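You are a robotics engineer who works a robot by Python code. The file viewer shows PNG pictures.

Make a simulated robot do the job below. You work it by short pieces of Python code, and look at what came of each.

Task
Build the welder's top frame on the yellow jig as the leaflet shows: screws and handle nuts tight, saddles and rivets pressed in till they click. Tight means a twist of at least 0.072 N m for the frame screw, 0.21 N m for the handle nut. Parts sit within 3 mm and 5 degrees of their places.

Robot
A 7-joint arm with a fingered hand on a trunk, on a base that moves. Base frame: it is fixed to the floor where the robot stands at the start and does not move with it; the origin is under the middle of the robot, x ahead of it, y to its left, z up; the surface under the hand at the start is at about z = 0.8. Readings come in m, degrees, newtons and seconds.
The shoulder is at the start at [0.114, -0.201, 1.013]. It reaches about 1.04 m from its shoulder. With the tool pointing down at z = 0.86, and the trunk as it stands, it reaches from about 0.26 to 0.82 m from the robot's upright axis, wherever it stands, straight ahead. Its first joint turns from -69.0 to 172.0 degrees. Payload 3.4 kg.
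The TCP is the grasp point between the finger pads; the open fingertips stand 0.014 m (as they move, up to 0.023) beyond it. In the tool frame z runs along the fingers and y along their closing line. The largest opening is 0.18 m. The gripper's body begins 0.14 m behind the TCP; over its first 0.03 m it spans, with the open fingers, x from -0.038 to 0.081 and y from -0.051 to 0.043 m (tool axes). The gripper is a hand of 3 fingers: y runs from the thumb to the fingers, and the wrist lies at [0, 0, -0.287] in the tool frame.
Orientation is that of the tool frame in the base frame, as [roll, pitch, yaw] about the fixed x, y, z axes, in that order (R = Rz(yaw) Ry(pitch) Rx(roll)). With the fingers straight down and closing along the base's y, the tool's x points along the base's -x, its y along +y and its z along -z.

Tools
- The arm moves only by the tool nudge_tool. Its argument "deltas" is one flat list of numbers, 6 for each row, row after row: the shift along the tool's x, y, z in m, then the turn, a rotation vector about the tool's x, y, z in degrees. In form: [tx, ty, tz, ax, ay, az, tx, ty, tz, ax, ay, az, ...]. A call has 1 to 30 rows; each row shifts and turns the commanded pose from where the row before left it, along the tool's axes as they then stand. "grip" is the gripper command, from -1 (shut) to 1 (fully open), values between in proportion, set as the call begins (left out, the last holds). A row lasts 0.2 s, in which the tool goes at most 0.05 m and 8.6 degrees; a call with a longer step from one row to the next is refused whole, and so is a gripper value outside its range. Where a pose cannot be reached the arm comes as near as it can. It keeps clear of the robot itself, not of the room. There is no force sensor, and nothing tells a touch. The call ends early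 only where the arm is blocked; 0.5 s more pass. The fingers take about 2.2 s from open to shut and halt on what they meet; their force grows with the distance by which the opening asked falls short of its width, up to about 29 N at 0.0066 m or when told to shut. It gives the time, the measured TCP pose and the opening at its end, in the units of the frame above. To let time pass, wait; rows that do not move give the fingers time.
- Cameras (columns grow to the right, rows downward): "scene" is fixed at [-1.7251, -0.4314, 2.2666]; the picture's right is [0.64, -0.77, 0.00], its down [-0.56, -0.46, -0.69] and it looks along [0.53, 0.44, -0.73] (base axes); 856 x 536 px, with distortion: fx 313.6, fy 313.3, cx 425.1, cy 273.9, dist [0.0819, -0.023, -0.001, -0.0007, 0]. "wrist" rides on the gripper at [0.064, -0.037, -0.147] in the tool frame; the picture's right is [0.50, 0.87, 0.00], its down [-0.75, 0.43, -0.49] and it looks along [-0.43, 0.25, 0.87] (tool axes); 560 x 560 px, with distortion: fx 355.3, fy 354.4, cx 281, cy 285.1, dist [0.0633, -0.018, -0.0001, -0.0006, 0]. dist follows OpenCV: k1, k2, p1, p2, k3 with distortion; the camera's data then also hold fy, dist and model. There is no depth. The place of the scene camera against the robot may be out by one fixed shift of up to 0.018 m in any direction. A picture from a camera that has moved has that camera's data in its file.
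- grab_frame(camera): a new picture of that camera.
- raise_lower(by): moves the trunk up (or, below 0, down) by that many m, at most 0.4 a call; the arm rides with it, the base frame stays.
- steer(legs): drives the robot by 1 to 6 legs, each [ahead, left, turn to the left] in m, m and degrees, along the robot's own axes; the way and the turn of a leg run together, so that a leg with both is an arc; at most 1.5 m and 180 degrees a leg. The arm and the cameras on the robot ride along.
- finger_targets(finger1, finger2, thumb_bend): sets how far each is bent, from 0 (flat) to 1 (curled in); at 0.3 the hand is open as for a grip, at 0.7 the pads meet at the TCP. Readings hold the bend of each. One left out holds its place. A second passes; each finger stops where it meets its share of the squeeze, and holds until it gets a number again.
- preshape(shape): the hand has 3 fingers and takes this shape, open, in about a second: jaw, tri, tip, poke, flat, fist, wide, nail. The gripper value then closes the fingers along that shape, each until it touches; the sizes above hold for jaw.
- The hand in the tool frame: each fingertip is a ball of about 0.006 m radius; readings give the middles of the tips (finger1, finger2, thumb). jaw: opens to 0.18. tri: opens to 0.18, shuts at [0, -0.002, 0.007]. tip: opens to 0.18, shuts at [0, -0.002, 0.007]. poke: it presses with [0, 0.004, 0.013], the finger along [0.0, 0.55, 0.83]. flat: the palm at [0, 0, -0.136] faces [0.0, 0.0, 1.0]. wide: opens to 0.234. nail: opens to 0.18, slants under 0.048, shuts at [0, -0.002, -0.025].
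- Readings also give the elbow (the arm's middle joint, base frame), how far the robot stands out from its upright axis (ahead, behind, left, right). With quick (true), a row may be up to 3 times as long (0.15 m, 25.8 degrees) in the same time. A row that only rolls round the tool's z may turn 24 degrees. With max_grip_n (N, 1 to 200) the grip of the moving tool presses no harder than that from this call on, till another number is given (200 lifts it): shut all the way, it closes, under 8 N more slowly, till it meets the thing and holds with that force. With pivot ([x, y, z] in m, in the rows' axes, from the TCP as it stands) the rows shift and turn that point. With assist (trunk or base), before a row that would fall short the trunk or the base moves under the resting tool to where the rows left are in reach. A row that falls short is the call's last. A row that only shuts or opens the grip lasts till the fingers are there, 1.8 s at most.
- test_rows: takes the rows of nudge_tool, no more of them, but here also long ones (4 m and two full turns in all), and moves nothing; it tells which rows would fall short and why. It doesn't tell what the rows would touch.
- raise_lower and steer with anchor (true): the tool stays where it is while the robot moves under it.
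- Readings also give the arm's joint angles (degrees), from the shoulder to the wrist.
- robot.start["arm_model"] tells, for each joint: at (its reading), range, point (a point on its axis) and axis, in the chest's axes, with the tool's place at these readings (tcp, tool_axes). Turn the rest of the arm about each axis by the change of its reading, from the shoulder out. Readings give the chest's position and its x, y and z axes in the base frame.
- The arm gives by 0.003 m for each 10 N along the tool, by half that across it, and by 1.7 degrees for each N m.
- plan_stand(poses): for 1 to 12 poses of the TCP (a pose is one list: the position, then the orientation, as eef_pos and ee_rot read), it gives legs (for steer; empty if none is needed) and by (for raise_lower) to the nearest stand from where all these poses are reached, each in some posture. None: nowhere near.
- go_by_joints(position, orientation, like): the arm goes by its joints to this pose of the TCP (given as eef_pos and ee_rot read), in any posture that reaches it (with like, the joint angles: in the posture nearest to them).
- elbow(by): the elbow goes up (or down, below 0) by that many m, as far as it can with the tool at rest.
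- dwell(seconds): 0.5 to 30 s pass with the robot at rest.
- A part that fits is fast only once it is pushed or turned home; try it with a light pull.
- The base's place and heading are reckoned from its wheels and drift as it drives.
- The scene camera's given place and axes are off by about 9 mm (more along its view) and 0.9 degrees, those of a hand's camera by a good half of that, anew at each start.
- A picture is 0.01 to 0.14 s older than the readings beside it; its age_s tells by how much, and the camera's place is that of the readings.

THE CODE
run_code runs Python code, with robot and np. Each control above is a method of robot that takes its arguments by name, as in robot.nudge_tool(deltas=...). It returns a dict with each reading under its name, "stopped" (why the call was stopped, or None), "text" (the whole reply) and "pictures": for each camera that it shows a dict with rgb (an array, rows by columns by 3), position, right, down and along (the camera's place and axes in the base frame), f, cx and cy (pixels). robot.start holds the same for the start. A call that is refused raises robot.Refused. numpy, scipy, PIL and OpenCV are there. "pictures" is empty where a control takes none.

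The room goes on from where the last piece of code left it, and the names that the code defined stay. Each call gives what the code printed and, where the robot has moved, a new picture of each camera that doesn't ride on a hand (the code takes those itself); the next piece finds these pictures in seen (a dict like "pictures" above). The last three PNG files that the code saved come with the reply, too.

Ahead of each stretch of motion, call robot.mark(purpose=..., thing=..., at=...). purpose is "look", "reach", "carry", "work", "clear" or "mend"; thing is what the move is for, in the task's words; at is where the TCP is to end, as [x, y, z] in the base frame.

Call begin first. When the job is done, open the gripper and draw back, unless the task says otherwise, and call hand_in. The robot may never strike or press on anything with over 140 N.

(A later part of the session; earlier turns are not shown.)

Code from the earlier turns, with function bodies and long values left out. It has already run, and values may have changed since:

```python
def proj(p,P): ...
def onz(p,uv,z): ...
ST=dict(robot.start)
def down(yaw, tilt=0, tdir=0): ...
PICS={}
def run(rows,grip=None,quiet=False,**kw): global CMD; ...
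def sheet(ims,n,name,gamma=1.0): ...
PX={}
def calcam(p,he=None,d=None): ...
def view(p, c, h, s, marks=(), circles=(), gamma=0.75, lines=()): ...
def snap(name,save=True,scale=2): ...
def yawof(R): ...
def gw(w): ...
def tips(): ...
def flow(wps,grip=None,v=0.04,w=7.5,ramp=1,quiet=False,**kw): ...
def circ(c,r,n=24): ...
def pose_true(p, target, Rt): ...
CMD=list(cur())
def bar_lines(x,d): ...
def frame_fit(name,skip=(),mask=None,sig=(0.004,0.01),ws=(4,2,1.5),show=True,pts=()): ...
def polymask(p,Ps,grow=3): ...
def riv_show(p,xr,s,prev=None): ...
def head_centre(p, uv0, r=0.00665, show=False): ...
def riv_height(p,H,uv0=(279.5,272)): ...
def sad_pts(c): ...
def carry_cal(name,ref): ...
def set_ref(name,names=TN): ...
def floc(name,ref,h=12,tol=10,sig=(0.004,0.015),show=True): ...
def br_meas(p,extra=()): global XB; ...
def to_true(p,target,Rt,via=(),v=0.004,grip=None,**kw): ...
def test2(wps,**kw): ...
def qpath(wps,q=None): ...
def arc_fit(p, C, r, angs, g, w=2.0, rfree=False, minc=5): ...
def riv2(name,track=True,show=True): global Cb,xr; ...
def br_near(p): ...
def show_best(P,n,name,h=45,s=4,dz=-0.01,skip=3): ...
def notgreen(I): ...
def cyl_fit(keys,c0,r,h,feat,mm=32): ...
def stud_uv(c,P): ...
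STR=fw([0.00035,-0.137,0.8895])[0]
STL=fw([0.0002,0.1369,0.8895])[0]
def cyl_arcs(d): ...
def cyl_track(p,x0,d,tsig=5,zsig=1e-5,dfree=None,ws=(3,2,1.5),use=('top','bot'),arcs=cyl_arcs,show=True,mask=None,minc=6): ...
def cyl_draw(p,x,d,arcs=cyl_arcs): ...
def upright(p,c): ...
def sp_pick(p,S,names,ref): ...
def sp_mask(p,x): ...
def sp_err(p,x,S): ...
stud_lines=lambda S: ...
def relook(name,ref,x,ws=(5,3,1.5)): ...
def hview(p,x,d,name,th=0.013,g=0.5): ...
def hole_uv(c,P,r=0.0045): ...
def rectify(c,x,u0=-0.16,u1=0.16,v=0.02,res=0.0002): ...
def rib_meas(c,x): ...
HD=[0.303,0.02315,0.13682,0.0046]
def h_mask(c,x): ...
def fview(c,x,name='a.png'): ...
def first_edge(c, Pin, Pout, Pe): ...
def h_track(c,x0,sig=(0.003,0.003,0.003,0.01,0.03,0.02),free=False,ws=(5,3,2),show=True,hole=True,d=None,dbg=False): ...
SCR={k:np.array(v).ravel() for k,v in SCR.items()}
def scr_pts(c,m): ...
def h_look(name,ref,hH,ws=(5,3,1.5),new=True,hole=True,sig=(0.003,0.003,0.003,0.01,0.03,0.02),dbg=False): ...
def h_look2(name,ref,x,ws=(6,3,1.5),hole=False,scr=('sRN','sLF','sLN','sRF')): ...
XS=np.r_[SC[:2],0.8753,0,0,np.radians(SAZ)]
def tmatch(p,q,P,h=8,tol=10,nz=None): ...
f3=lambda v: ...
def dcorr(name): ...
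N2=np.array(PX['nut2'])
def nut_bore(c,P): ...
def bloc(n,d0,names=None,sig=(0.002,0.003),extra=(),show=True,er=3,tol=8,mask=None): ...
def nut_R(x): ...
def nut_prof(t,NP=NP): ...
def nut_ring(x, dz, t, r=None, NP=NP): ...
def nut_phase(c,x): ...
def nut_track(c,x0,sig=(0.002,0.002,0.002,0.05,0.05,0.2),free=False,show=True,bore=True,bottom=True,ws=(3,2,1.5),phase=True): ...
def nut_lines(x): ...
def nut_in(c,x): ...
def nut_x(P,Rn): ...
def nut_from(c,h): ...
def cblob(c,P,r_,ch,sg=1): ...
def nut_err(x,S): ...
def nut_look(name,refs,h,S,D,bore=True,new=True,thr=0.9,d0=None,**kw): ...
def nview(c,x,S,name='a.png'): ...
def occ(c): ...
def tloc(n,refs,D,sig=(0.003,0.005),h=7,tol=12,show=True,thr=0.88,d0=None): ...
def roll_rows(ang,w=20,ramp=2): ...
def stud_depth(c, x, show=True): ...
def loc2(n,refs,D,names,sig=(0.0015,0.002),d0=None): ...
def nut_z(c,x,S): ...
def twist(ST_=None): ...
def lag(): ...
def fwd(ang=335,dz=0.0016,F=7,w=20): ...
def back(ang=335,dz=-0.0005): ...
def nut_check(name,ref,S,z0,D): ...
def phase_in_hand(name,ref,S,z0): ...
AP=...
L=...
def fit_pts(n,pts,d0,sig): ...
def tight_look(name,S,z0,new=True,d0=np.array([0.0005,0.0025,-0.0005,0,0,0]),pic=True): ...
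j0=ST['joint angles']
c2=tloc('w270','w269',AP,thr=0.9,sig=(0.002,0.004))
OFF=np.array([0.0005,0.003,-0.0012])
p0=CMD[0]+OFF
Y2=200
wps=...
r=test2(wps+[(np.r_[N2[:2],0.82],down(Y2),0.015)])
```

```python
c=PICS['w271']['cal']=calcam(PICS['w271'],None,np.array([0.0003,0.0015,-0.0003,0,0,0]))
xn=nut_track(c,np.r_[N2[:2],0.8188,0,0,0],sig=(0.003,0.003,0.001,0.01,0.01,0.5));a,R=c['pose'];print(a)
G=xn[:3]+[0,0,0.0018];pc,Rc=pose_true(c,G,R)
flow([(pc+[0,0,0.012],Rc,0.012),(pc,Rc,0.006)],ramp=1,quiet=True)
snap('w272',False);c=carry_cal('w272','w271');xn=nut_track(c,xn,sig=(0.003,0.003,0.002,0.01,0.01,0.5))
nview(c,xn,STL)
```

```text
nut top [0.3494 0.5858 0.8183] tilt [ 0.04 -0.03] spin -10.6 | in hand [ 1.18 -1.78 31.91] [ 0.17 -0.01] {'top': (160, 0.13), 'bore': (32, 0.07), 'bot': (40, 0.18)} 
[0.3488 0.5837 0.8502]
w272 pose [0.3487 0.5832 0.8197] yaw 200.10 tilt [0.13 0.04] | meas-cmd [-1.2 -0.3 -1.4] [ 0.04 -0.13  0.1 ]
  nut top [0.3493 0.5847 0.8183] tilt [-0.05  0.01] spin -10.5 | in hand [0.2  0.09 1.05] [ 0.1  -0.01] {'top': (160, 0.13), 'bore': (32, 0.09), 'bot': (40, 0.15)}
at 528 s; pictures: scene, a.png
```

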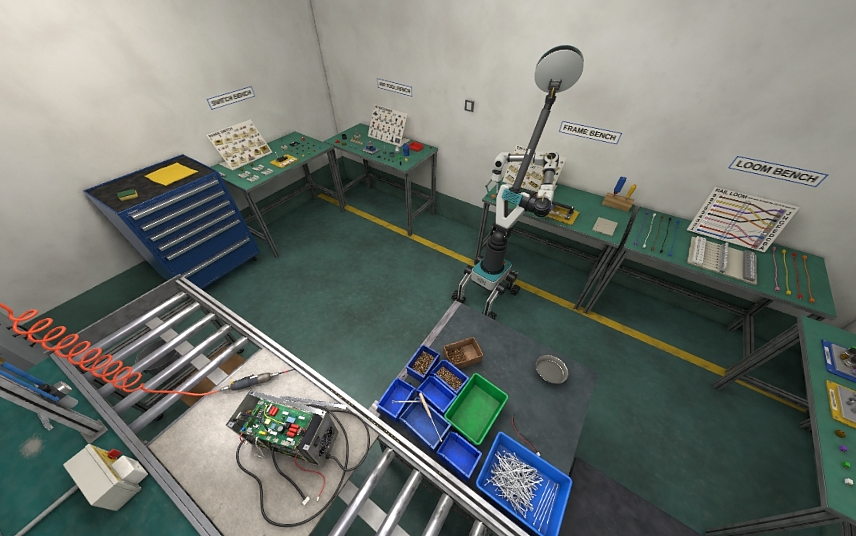

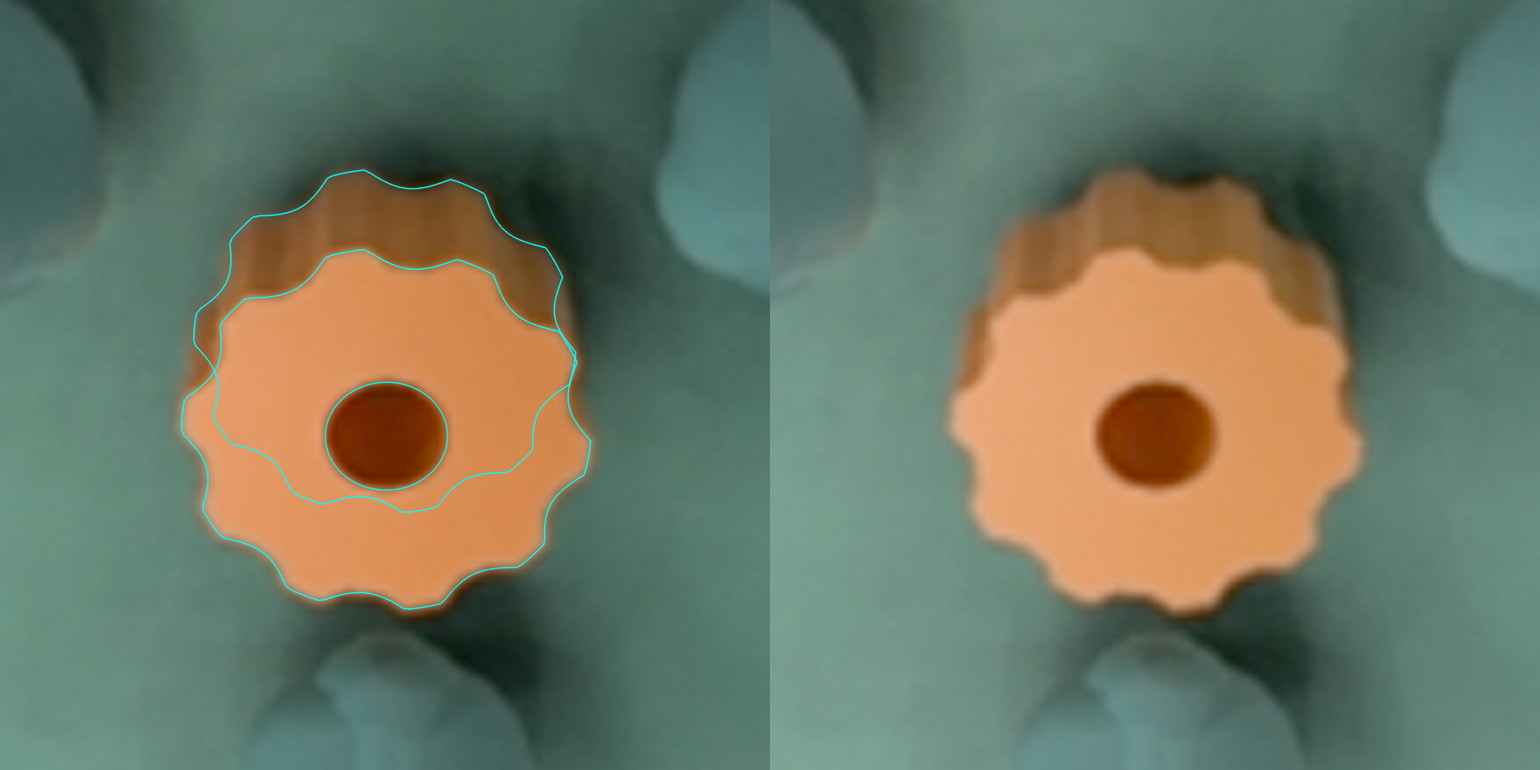

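```python
run([[0]*6],grip=gw(0.015),max_grip_n=7,quiet=True);tips()
snap('w273',False);c=carry_cal('w273','w272');xn=nut_track(c,xn);hN=nut_in(c,xn)
OFF=np.array([0.0008,0.0035,-0.0012]);p0=CMD[0]+OFF;Y0=297
H=np.r_[STR[:2]+0.016*np.array([np.cos(np.radians(Y0+30)),np.sin(np.radians(Y0+30))]),0.917]
wps=[(p0+[0,0,0.012],CMD[1],0.008),(p0+[0.004,-0.015,0.045],down(205),0.02),(np.r_[0.405,0.40,0.93],down(232),0.045),(np.r_[0.47,0.16,0.928],down(272),0.045),(H+[-0.004,0.02,0.002],down(Y0-4),0.035),(H,down(Y0),0.01)]
r=test2(wps);print(r['text'])
```

```text
tips [[16.3, 9.1, 7.1], [-16.2, 8.7, 7.0], [0.4, -17.3, 6.1]] bend [0.65, 0.65, 0.64] w 0.026
w273 pose [0.3488 0.5831 0.8197] yaw 200.09 tilt [0.12 0.03] | meas-cmd [-1.1 -0.4 -1.4] [ 0.03 -0.12  0.09]
  nut top [0.3501 0.5848 0.8188] tilt [ 0.   -1.01] spin -9.0 | in hand [0.97 0.14 0.55] [-0.23  0.96] {'top': (160, 0.14), 'bore': (32, 0.09), 'bot': (40, 0.25)} 
21 every row is in reach
every row is in reach
fingertips at the last pose, as now bent (base frame): [[0.515, 0.015, 0.911], [0.53, -0.013, 0.911], [0.499, -0.011, 0.912]]
at 529 s; pictures: scene
```

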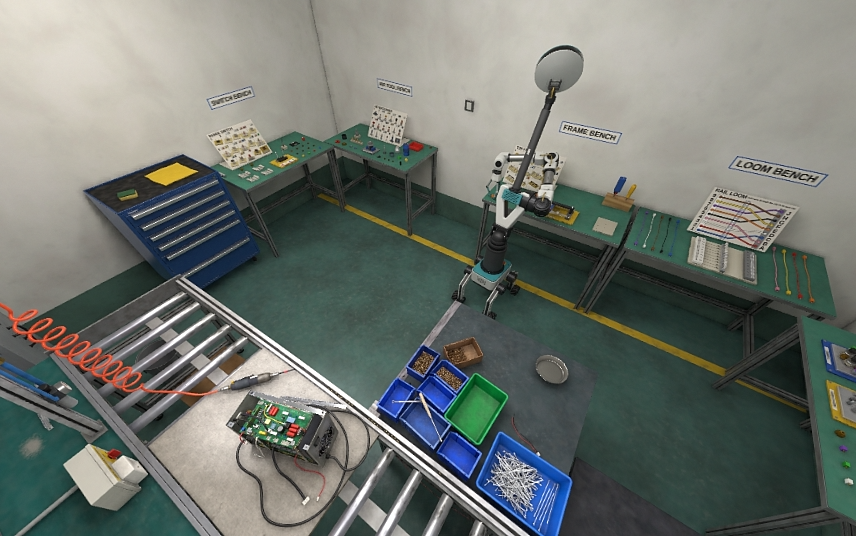

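```python
robot.mark(purpose='carry',thing='handle nut',at=[float(STR[0]),float(STR[1]),0.90])
flow(wps,w=8.4);tips();print(ST["joints allow a turn about the tool's z of"],ST['elbow'])
p=snap('w274')
```

```text
t 534.2 pos [0.5158, -0.0035, 0.9175] rot [-179.9, 0.5, 117.1] w 0.0261 q [123.5, 73.0, -76.6, 111.8, -75.4, 114.1, -164.8] stop None
   meas-cmd mm [ 3.5  0.9 -0.7] deg [-0.49 -0.14  0.1 ]
   tips [[15.2, 8.8, 6.5], [-16.1, 9.4, 5.3], [0.4, -17.3, 6.1]] bend [0.65, 0.65, 0.64] w 0.0261
[340.0, 0.0] [0.2943, -0.237, 1.0599]
w274 pose [ 0.514 -0.002  0.918] yaw 296.99 tilt [-0.05 -0.53] | meas-cmd [ 1.8  2.5 -0.2] [-0.53  0.05 -0.01]
at 534 s; pictures: scene, w274.png
```

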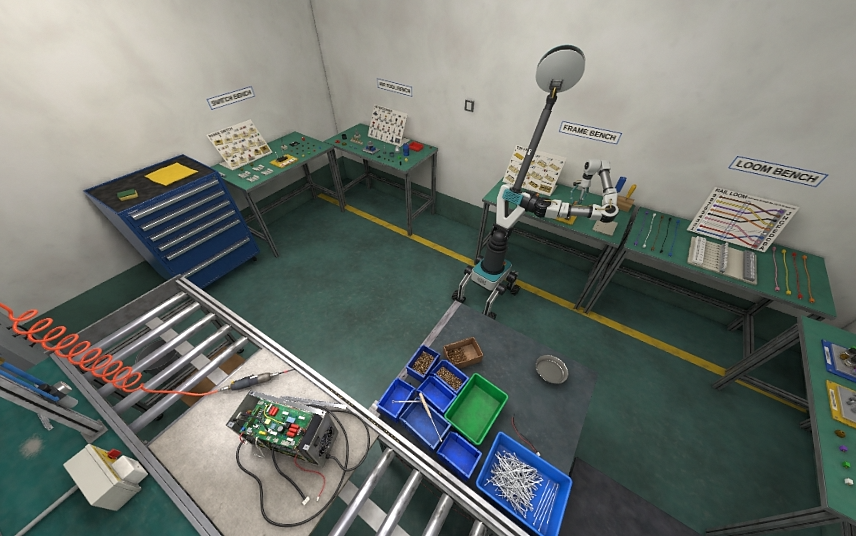

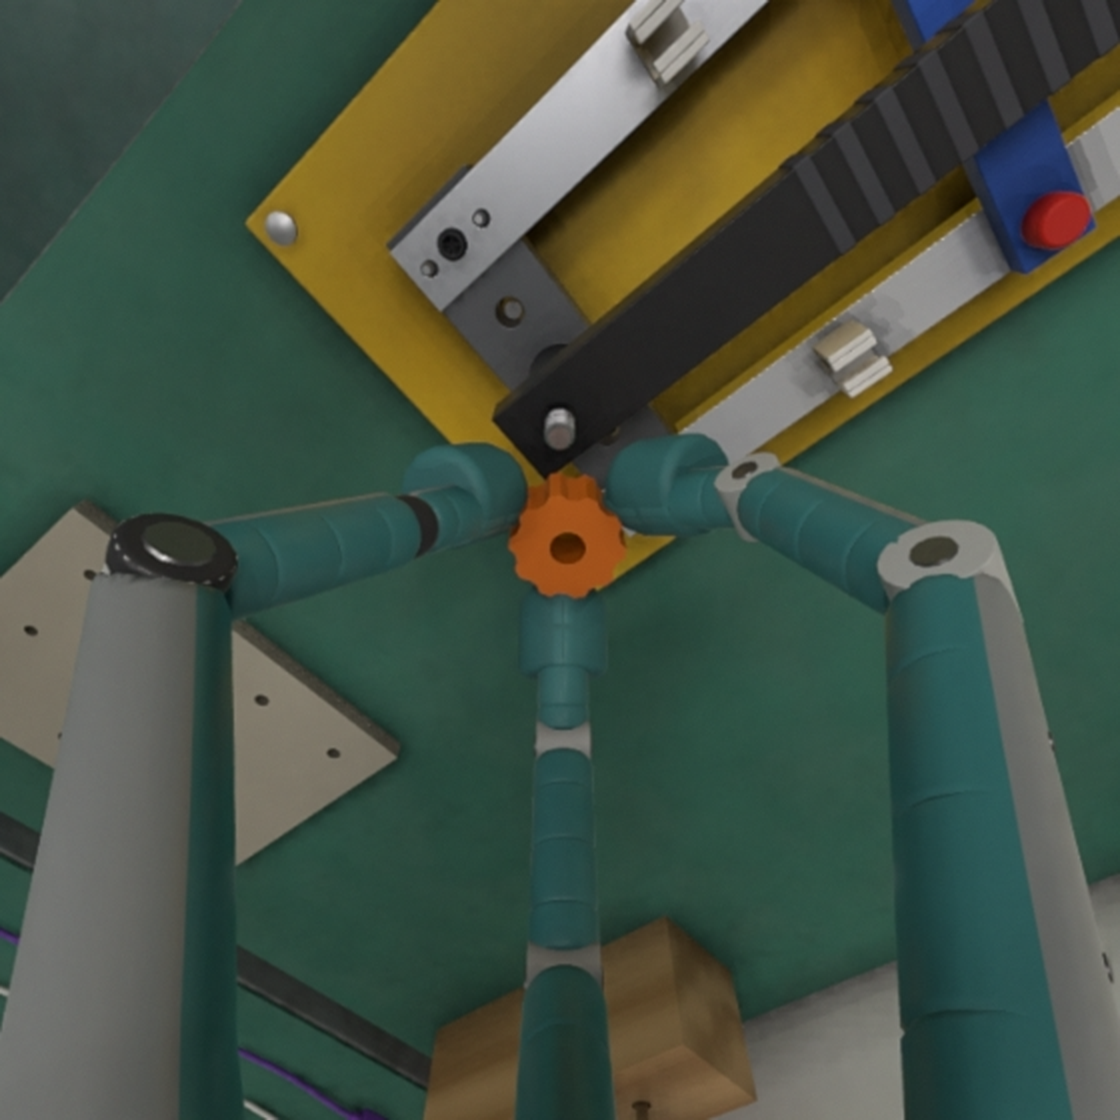

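```python
d0=np.array([0,0.002,0,0,0,0]);n='w274';c=PICS[n]['cal']=calcam(PICS[n],None,d0)
pts=[(PX['C4'],cblob(c,PX['C4'],0.0045,[-0.3,-0.3,1])[0]),(SCR['sRN'],cblob(c,SCR['sRN'],0.005,None,-1)[0])]
pts+= [(P,uv) for P,uv,w in sad_pts(c)]
c,d,e=fit_pts(n,pts,d0,(0.003,0.003));PICS[n]['cal']=c;print(d,e)
xn=nut_track(c,nut_from(c,hN));hN=nut_in(c,xn)
c=frame_fit(n,skip=('Ne','Fe','RHN','RHF'),mask=h_mask(c,XS)|polymask(c,[np.vstack(nut_lines(xn))],3),ws=(2,1.5),pts=[(P,uv,1.5) for P,uv in pts],sig=(0.003,0.004))
xn=nut_track(c,nut_from(c,hN));hN=nut_in(c,xn)
L2=stud_lines(STR)[:2]+[circ(np.r_[STR[:2],0.8758],0.004)]+nut_lines(xn)+[l for l in bar_lines(XS+[0,0,0.0005,0,0,0],HD)]
u=proj(c,STR)[0]
sheet([view(c,tuple(u+[0,25]),55,8,lines=L2,gamma=0.7),view(c,(350,150),220,2,lines=L,gamma=0.7)],2,'a.png')
sheet([view(c,tuple(u),16,25,gamma=0.8,lines=L2[:3]),view(c,tuple(u),16,25,gamma=0.8)],2,'b.png')
```

```text
[ 0.0018  0.0008  0.0007 -0.0015  0.0001  0.0014] [0.6758 0.7029 0.0995]
  nut top [ 0.5157 -0.0004  0.9182] tilt [-0.29  1.04] spin 87.5 | in hand [0.77 0.22 0.51] [ 0.54 -0.12] {'top': (158, 0.31), 'bore': (32, 0.13), 'bot': (40, 0.19)} 
  frame w274 [ 1.08  0.53  1.07  0.1  -0.24  0.16] true-cmd [2.8 3.  0.9] No:21/0.17 Ni:27/0.31 Fi:27/0.31 Fo:17/0.27 Rb:6/0.75 Ro:7/0.94
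  nut top [ 0.515  -0.0007  0.9186] tilt [-0.54  0.85] spin 87.6 | in hand [0.77 0.22 0.51] [ 0.54 -0.13] {'top': (158, 0.31), 'bore': (32, 0.12), 'bot': (40, 0.19)}
at 534 s; pictures: a.png, b.png
```

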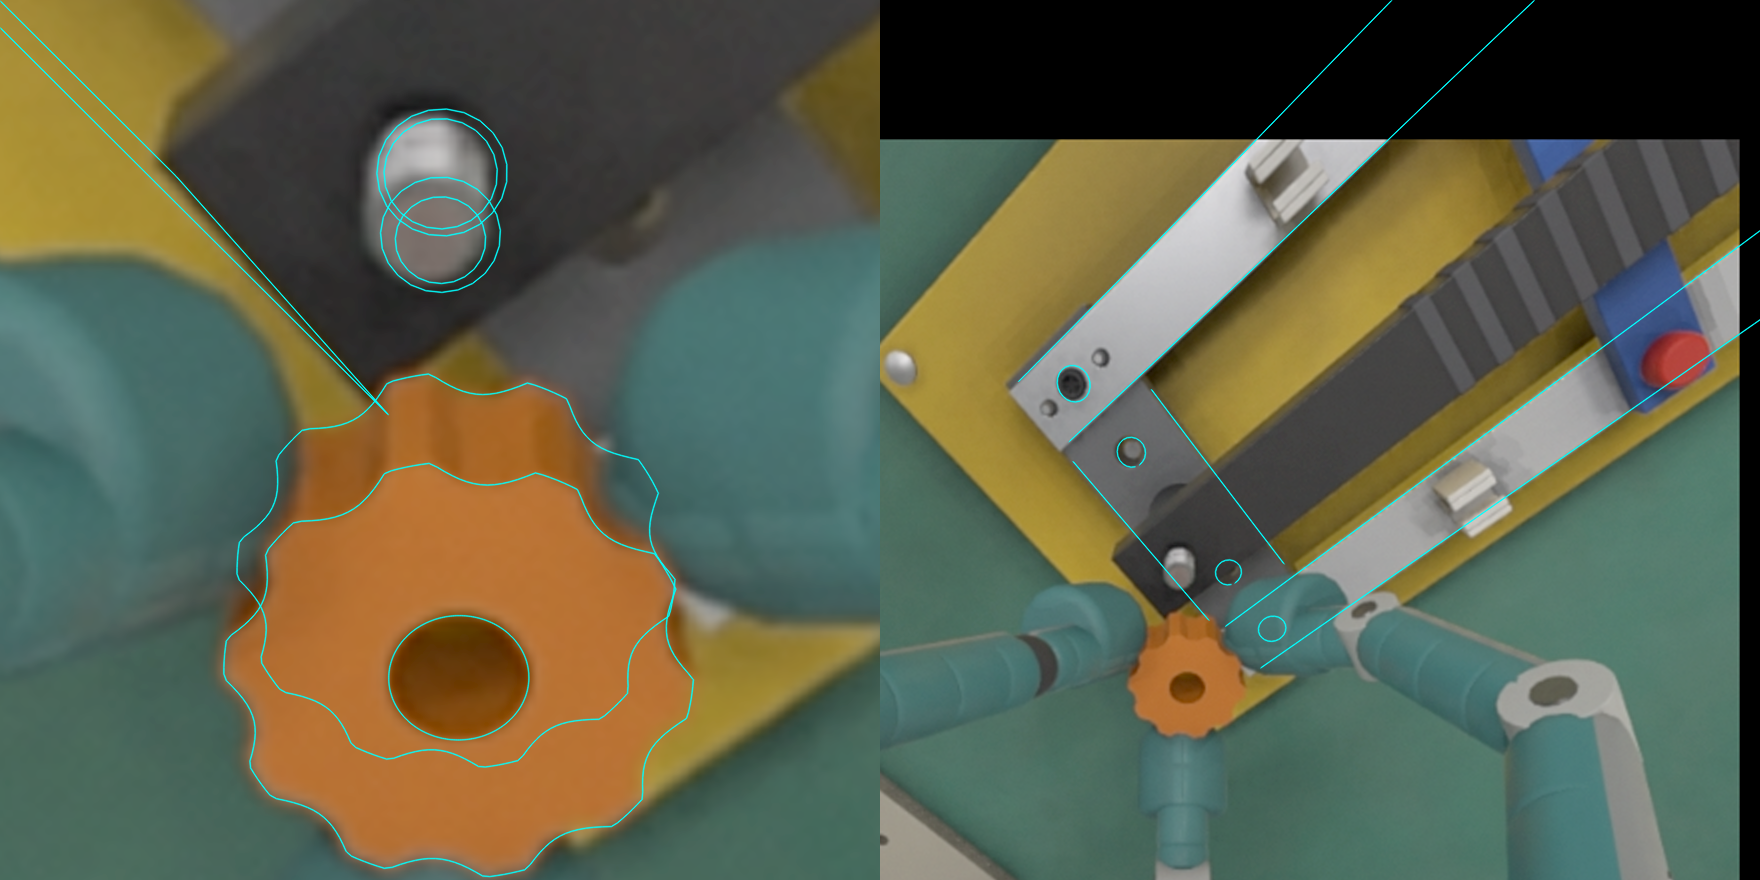

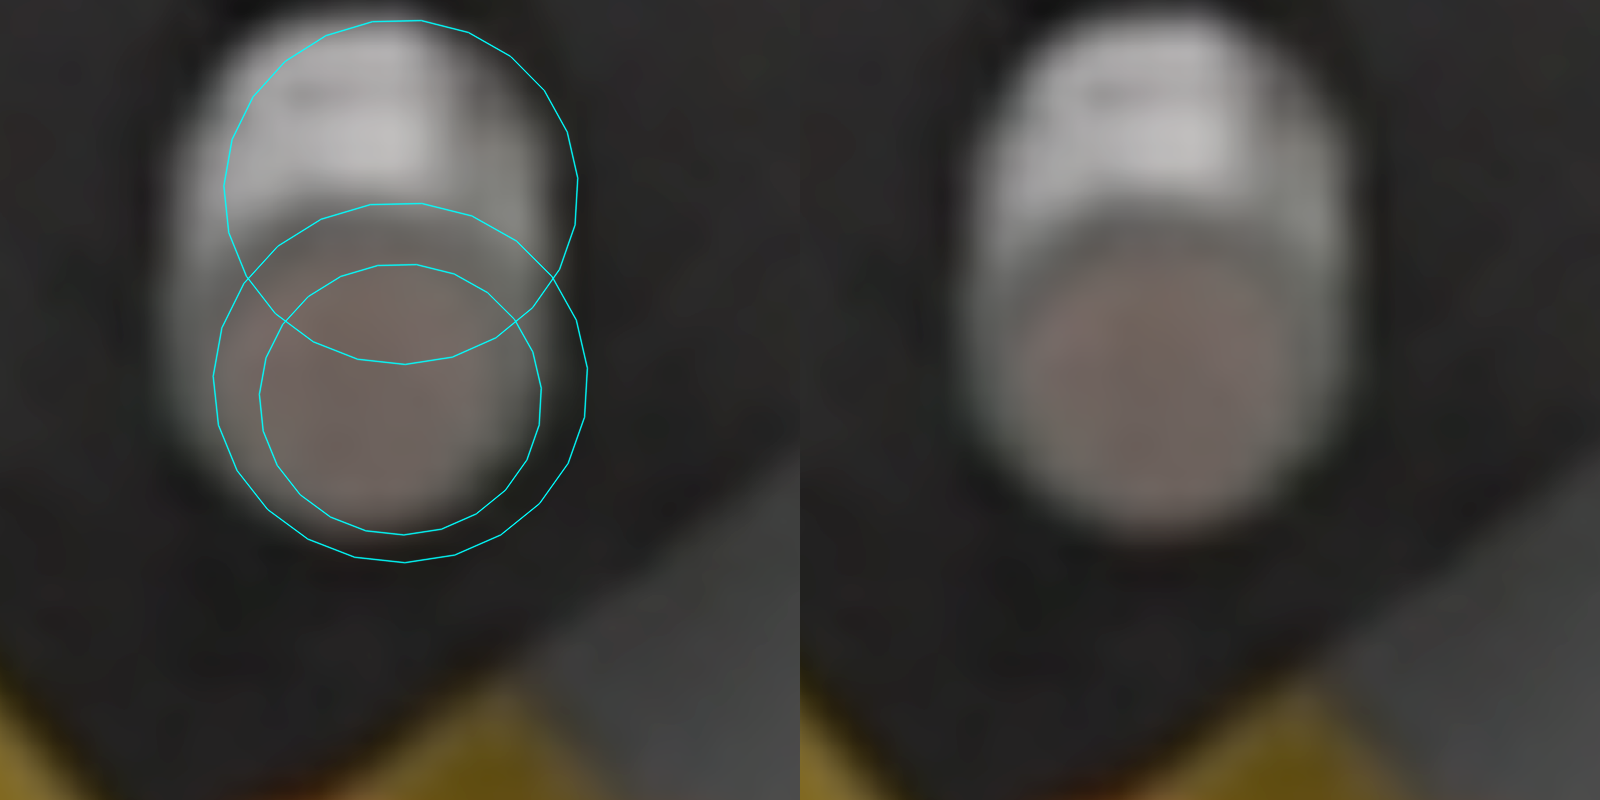

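```python
SR=onz(c,u+[-1.8,-0.5],0.8895)[0];print((SR-STR)*1000)
e=nut_err(xn,SR)
flow([(CMD[0]+OFF-e+[0,0,0.005],CMD[1],0.008),(CMD[0]+OFF-e+[0,0,0.002],CMD[1],0.003)],ramp=1,quiet=True)
c,xn,hN,e=nut_look('w275','w274',hN,SR,AP);nview(c,xn,SR);print(ST['joint angles'])
```

```text
[-0.7473 -0.6556  0.    ]
  nut bottom - stud top [16.23 -8.08  9.79] tilt [-0.54  0.85]
w275 pose [0.4974 0.0047 0.9111] yaw 297.37 tilt [-0.29 -0.03] | meas-cmd [1.4 1.  0.7] [-0.03  0.29  0.37]
  tloc w275 [ 0.69  1.81 -0.89  0.08 -0.4   0.05] true-cmd [ 2.   2.9 -0.2] {'sRN': 0.3, 'tNf': 0.4, 'tFf': 0.3, 'RHN': 0.3, 'cRN': 0.1, 'pRN': 0.3, 'J4': 0.3}
  nut top [0.4978 0.0078 0.9101] tilt [0.27 0.64] spin 89.3 | in hand [1.24 0.38 0.13] [0.44 0.66] {'top': (152, 0.41), 'bore': (32, 0.1), 'bot': (40, 0.17)} 
  nut bottom - stud top [-1.16  0.44  1.3 ] tilt [0.27 0.64]
  hand - stud [-0.83 -0.62 20.73] tool tilt [-0.11 -0.05]
[122.7, 74.3, -76.2, 115.4, -74.1, 113.1, -162.7]
at 536 s; pictures: scene, a.png
```

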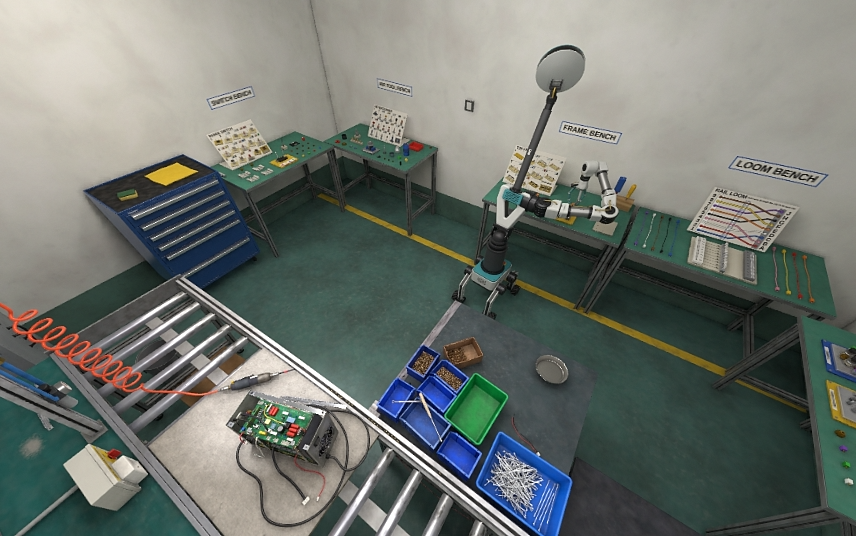

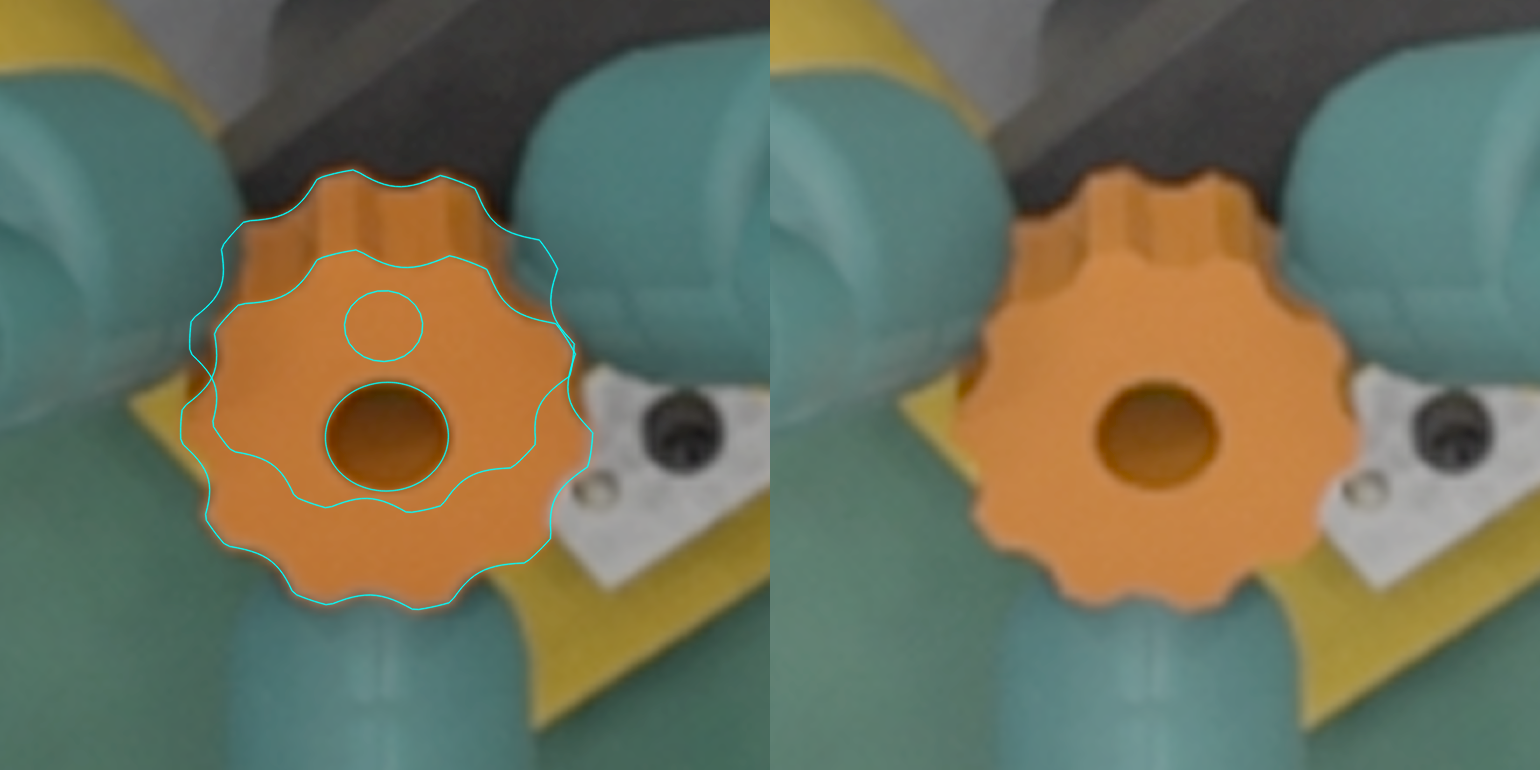

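```python
flow([(CMD[0]+OFF+[0.001,-0.0004,-0.0003],CMD[1],0.0011),(CMD[0]+OFF+[0.001,-0.0004,-0.0055],CMD[1],0.0015)],ramp=0,quiet=True);tips()
c,xn,hN,e=nut_look('w276',['w275'],hN,SR,AP);nview(c,xn,SR)
```

```text
tips [[13.0, 8.3, 6.0], [-12.5, 7.2, 5.4], [-0.3, -14.6, 6.3]] bend [0.67, 0.66, 0.66] w 0.0219
w276 pose [0.4996 0.005  0.9059] yaw 297.31 tilt [-0.2  -0.17] | meas-cmd [2.5 1.7 1. ] [-0.17  0.2   0.31]
  tloc w276 [-0.24  1.55 -0.53  0.09 -0.28  0.13] true-cmd [2.3 3.3 0.5] {'sRN': 0.2, 'tNf': 0.3, 'tFf': 0.0, 'RHN': 0.1, 'cRN': 0.1, 'cRF': 0.2, 'pRN': 0.2, 'J4': 0.1}
  nut top [0.4998 0.0069 0.9048] tilt [ 1.55 -0.41] spin 90.5 | in hand [0.09 0.51 0.62] [-1.19  1.23] {'top': (141, 0.45), 'bore': (32, 0.08), 'bot': (36, 0.47)} 
  nut bottom - stud top [ 0.33 -0.15 -4.02] tilt [ 1.55 -0.41]
  hand - stud [ 0.44 -0.6  15.89] tool tilt [-0.09  0.08]
at 537 s; pictures: scene, a.png
```

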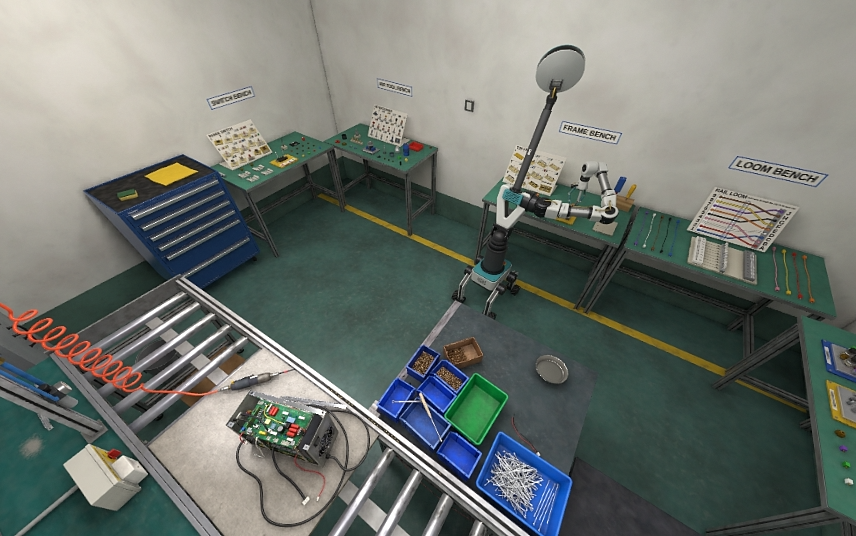

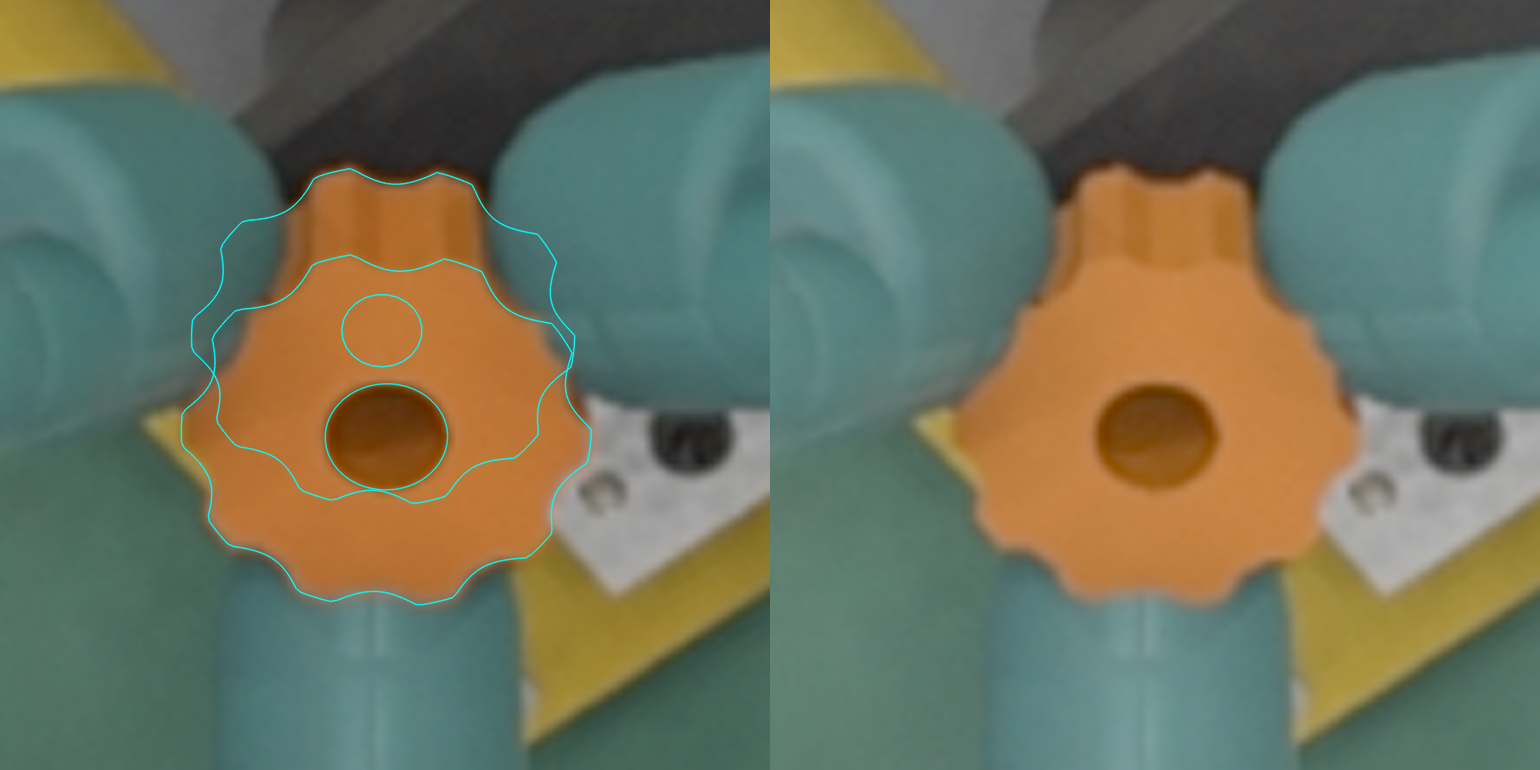

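```python
flow([(CMD[0]+OFF+[-0.0002,0.0003,-0.0063],CMD[1],0.0018)],ramp=0,quiet=True);tips()
c,xn,hN,e=nut_look('w277',['w276'],hN,SR,AP);stud_depth(c,xn);print(nut_z(c,xn,SR));nview(c,xn,SR)
rows=roll_rows(335,20);r=robot.test_rows(deltas=[float(v) for v in np.ravel(rows)]);print(len(rows),r['text'],ST['joint angles'])
```

```text
tips [[11.8, 7.2, 5.9], [-12.5, 7.2, 5.4], [-0.3, -14.6, 6.3]] bend [0.67, 0.66, 0.66] w 0.0216
w277 pose [0.499  0.0064 0.9011] yaw 297.45 tilt [-0.14 -0.1 ] | meas-cmd [2.2 2.9 2.5] [-0.1   0.14  0.45]
  tloc w277 [-0.5  -0.23 -0.52  0.04 -0.47 -0.08] true-cmd [1.7 2.6 2. ] {'sRN': 0.3, 'tNf': 0.1, 'tFf': 0.2, 'RHN': 0.2, 'cRN': 0.2, 'cRF': 0.0, 'pRN': 0.4, 'J4': 0.6}
  nut top [0.4988 0.0065 0.9006] tilt [-0.29  0.08] spin 91.0 | in hand [0.18 0.41 0.05] [-0.    0.05] {'top': (147, 0.44), 'bore': (32, 0.11), 'bot': (36, 0.5)} 
  nut bottom - stud top [ 0.01 -0.62 -8.24] tilt [-0.29  0.08]
  hand - stud [-0.37 -0.94 11.11] tool tilt [-0.33  0.06]
  stud tip 9.80 mm under the top step 2.9
(0.90098, 1.14)
19 every row is in reach
fingertips at the last pose, as now bent (base frame): [[0.493, 0.018, 0.892], [0.513, 0.002, 0.893], [0.49, -0.006, 0.893]] [121.5, 74.8, -76.4, 116.0, -75.0, 112.0, -162.9]
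at 538 s; pictures: scene, a.png
```

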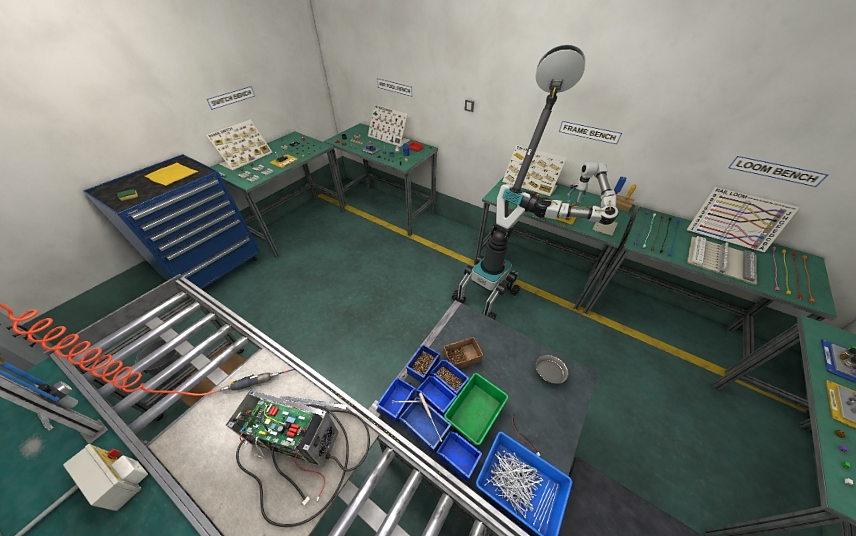

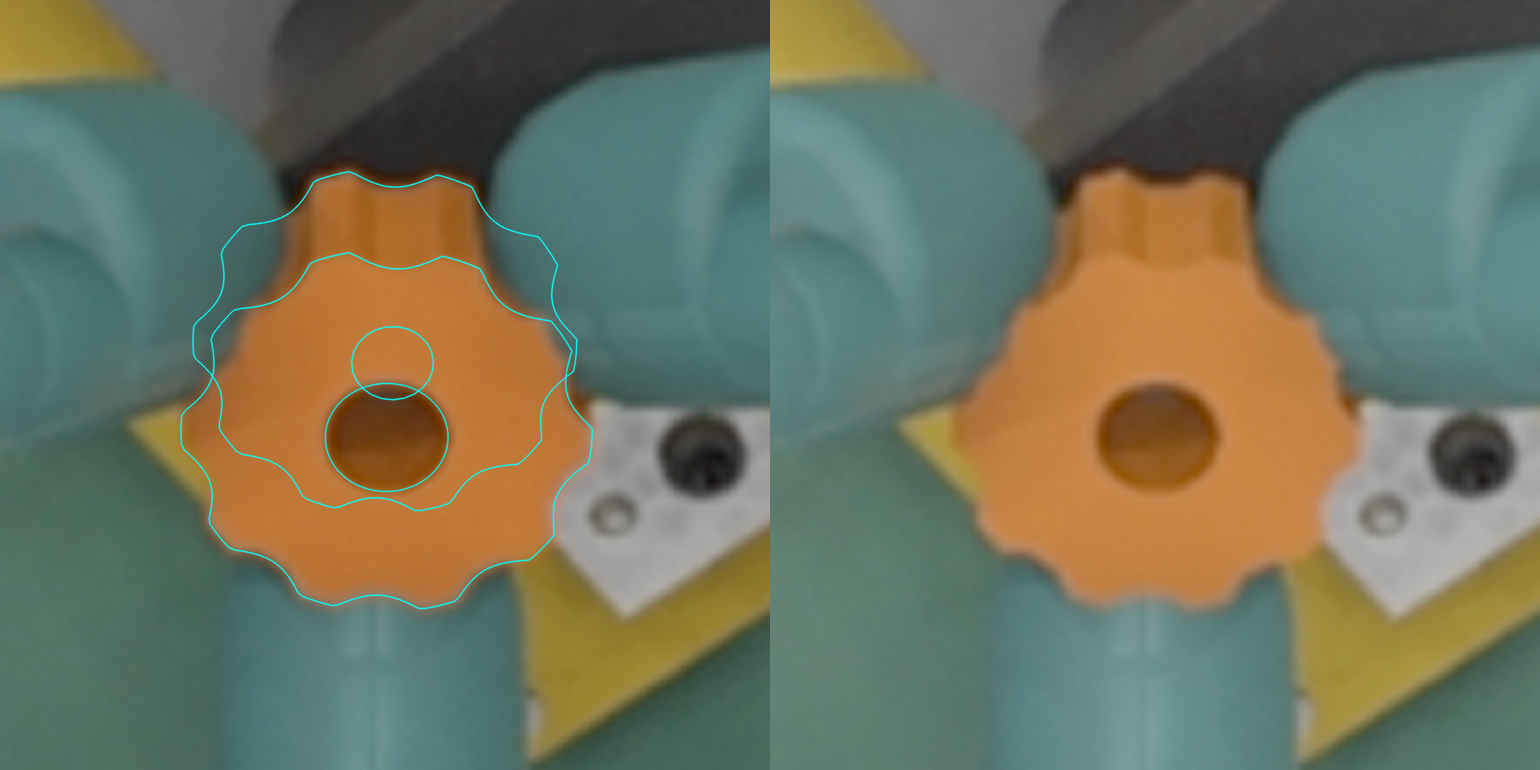

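```python
robot.mark(purpose='work',thing='handle nut',at=[float(SR[0]),float(SR[1]),0.896])
rows=roll_rows(335,20);r=run(rows,quiet=True);print('lag',lag(),twist(),ST['eef_pos'],CMD[0],ST['joint angles'],ST['elbow'],r['stopped'])
snap('w278',False);c,x_=phase_in_hand('w278','w277',SR,0.899);print('expected',(91-335+4)%36)
back(dz=-0.001)
c,x_=nut_check('w279','w277',SR,0.8995,AP);nview(c,x_,SR)
```

```text
lag -0.0 (array([ 1.4,  0.1, -1.2]), array([13.8, 14.4, 14.6])) [0.4999, 0.0044, 0.8989] [0.4968 0.0036 0.8986] [132.7, 75.2, -89.3, 116.2, -73.8, 109.1, 171.6] [0.2788, -0.2442, 1.0696] None
w278 pose [0.4992 0.0048 0.9002] yaw -38.03 tilt [-0.15 -0.53] | meas-cmd [2.4 1.3 1.6] [-0.53  0.15 -0.03]
   w278 spin mod 36: 10.4 yaw -38.11 cmd -38.00
  stud tip 10.50 mm under the top step 9.5
expected 12
  back: [0.4996, 0.0054, 0.8999] [124.4, 75.2, -78.6, 116.2, -74.1, 111.6, -162.9] None
w279 pose [0.4977 0.0055 0.8993] yaw 297.16 tilt [-0.09  0.16] | meas-cmd [ 0.8  1.9 -0.3] [0.16 0.09 0.16]
  tloc w279 [ 0.59  1.52  0.15 -0.16 -0.43 -0.03] true-cmd [ 1.4  3.4 -0.2] {'rivF': 0.5, 'sRN': 0.2, 'tNf': 0.8, 'tFf': 0.4, 'RHN': 0.2, 'cRN': 0.2, 'cRF': 0.1, 'pRN': 0.3, 'J4': 0.3}
  nut top [0.4985 0.0072 0.9005] tilt [0.19 0.7 ] spin 9.7 | in hand [ 0.08  0.35 -1.04] [0.38 0.79] {'top': (160, 0.45), 'bore': (32, 0.1), 'bot': (40, 0.21)} 
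  nut bottom - stud top [-0.47 -0.14 -8.31] tilt [0.19 0.7 ]
  stud tip 10.50 mm under the top step 8.2
  hand-stud [-0.67 -0.14  9.94] yaw 297.13 nut z on axis (0.89976, 0.28)
at 548 s; pictures: scene, a.png
```

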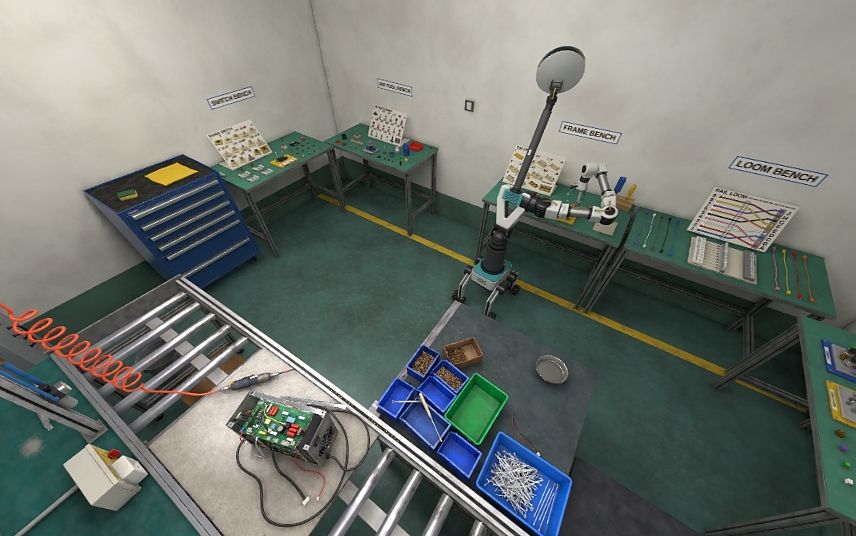

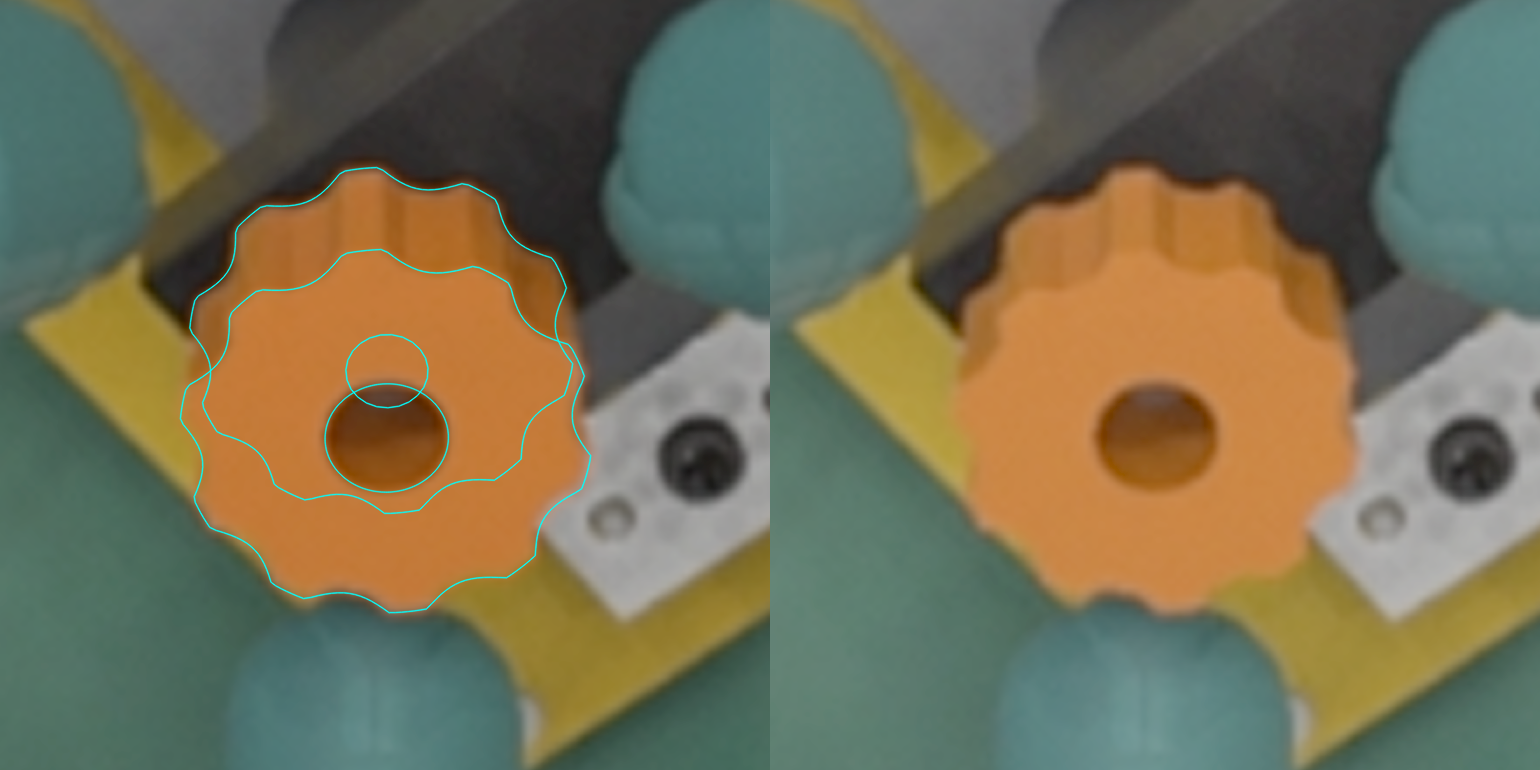

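```python
s0=np.degrees(x_[5])%36
fwd(330,dz=0.0013);snap('w280',False);c,x_=phase_in_hand('w280','w279',SR,0.8985);print('expected',(s0-330+3)%36);s0=np.degrees(x_[5])%36
if abs(lag())<0.4:
    back(330,dz=-0.0003)
    fwd(330,dz=0.0014);snap('w281',False);c,x_=phase_in_hand('w281','w279',SR,0.8973);print('expected',(s0-330+3)%36);s0=np.degrees(x_[5])%36
nview(c,x_,SR)
```

```text
fwd: lag 0.2 finger twist,r (array([-0.3, -0.9, -0.9]), array([16.6, 18.3, 18.3])) z 0.8985 cmd 0.8983 j [133.1, 75.4, -89.9, 116.4, -73.6, 108.7, 166.3] None
w280 pose [0.4998 0.005  0.899 ] yaw -32.74 tilt [-0.01 -0.24] | meas-cmd [2.9 1.5 0.7] [-0.24  0.01  0.26]
   w280 spin mod 36: 6.5 yaw -32.77 cmd -33.00
  stud tip 9.50 mm under the top step 9.2
expected 6.733183508675552
  back: [0.4978, 0.0044, 0.8995] [120.1, 74.9, -75.1, 116.0, -75.2, 112.1, -162.8] None
  fwd: lag 0.1 finger twist,r (array([-3.9, -1. , -0.7]), array([17.3, 19.2, 17.6])) z 0.8986 cmd 0.8972 j [133.2, 75.6, -89.3, 116.5, -73.6, 108.9, 166.4] None
w281 pose [0.4999 0.005  0.8978] yaw -32.87 tilt [ 0.19 -0.27] | meas-cmd [3.  1.4 0.6] [-0.27 -0.19  0.13]
   w281 spin mod 36: 2.7 yaw -32.91 cmd -33.00
  stud tip 8.50 mm under the top step 10.0
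expected 3.4741276228324978
at 564 s; pictures: scene, a.png
```

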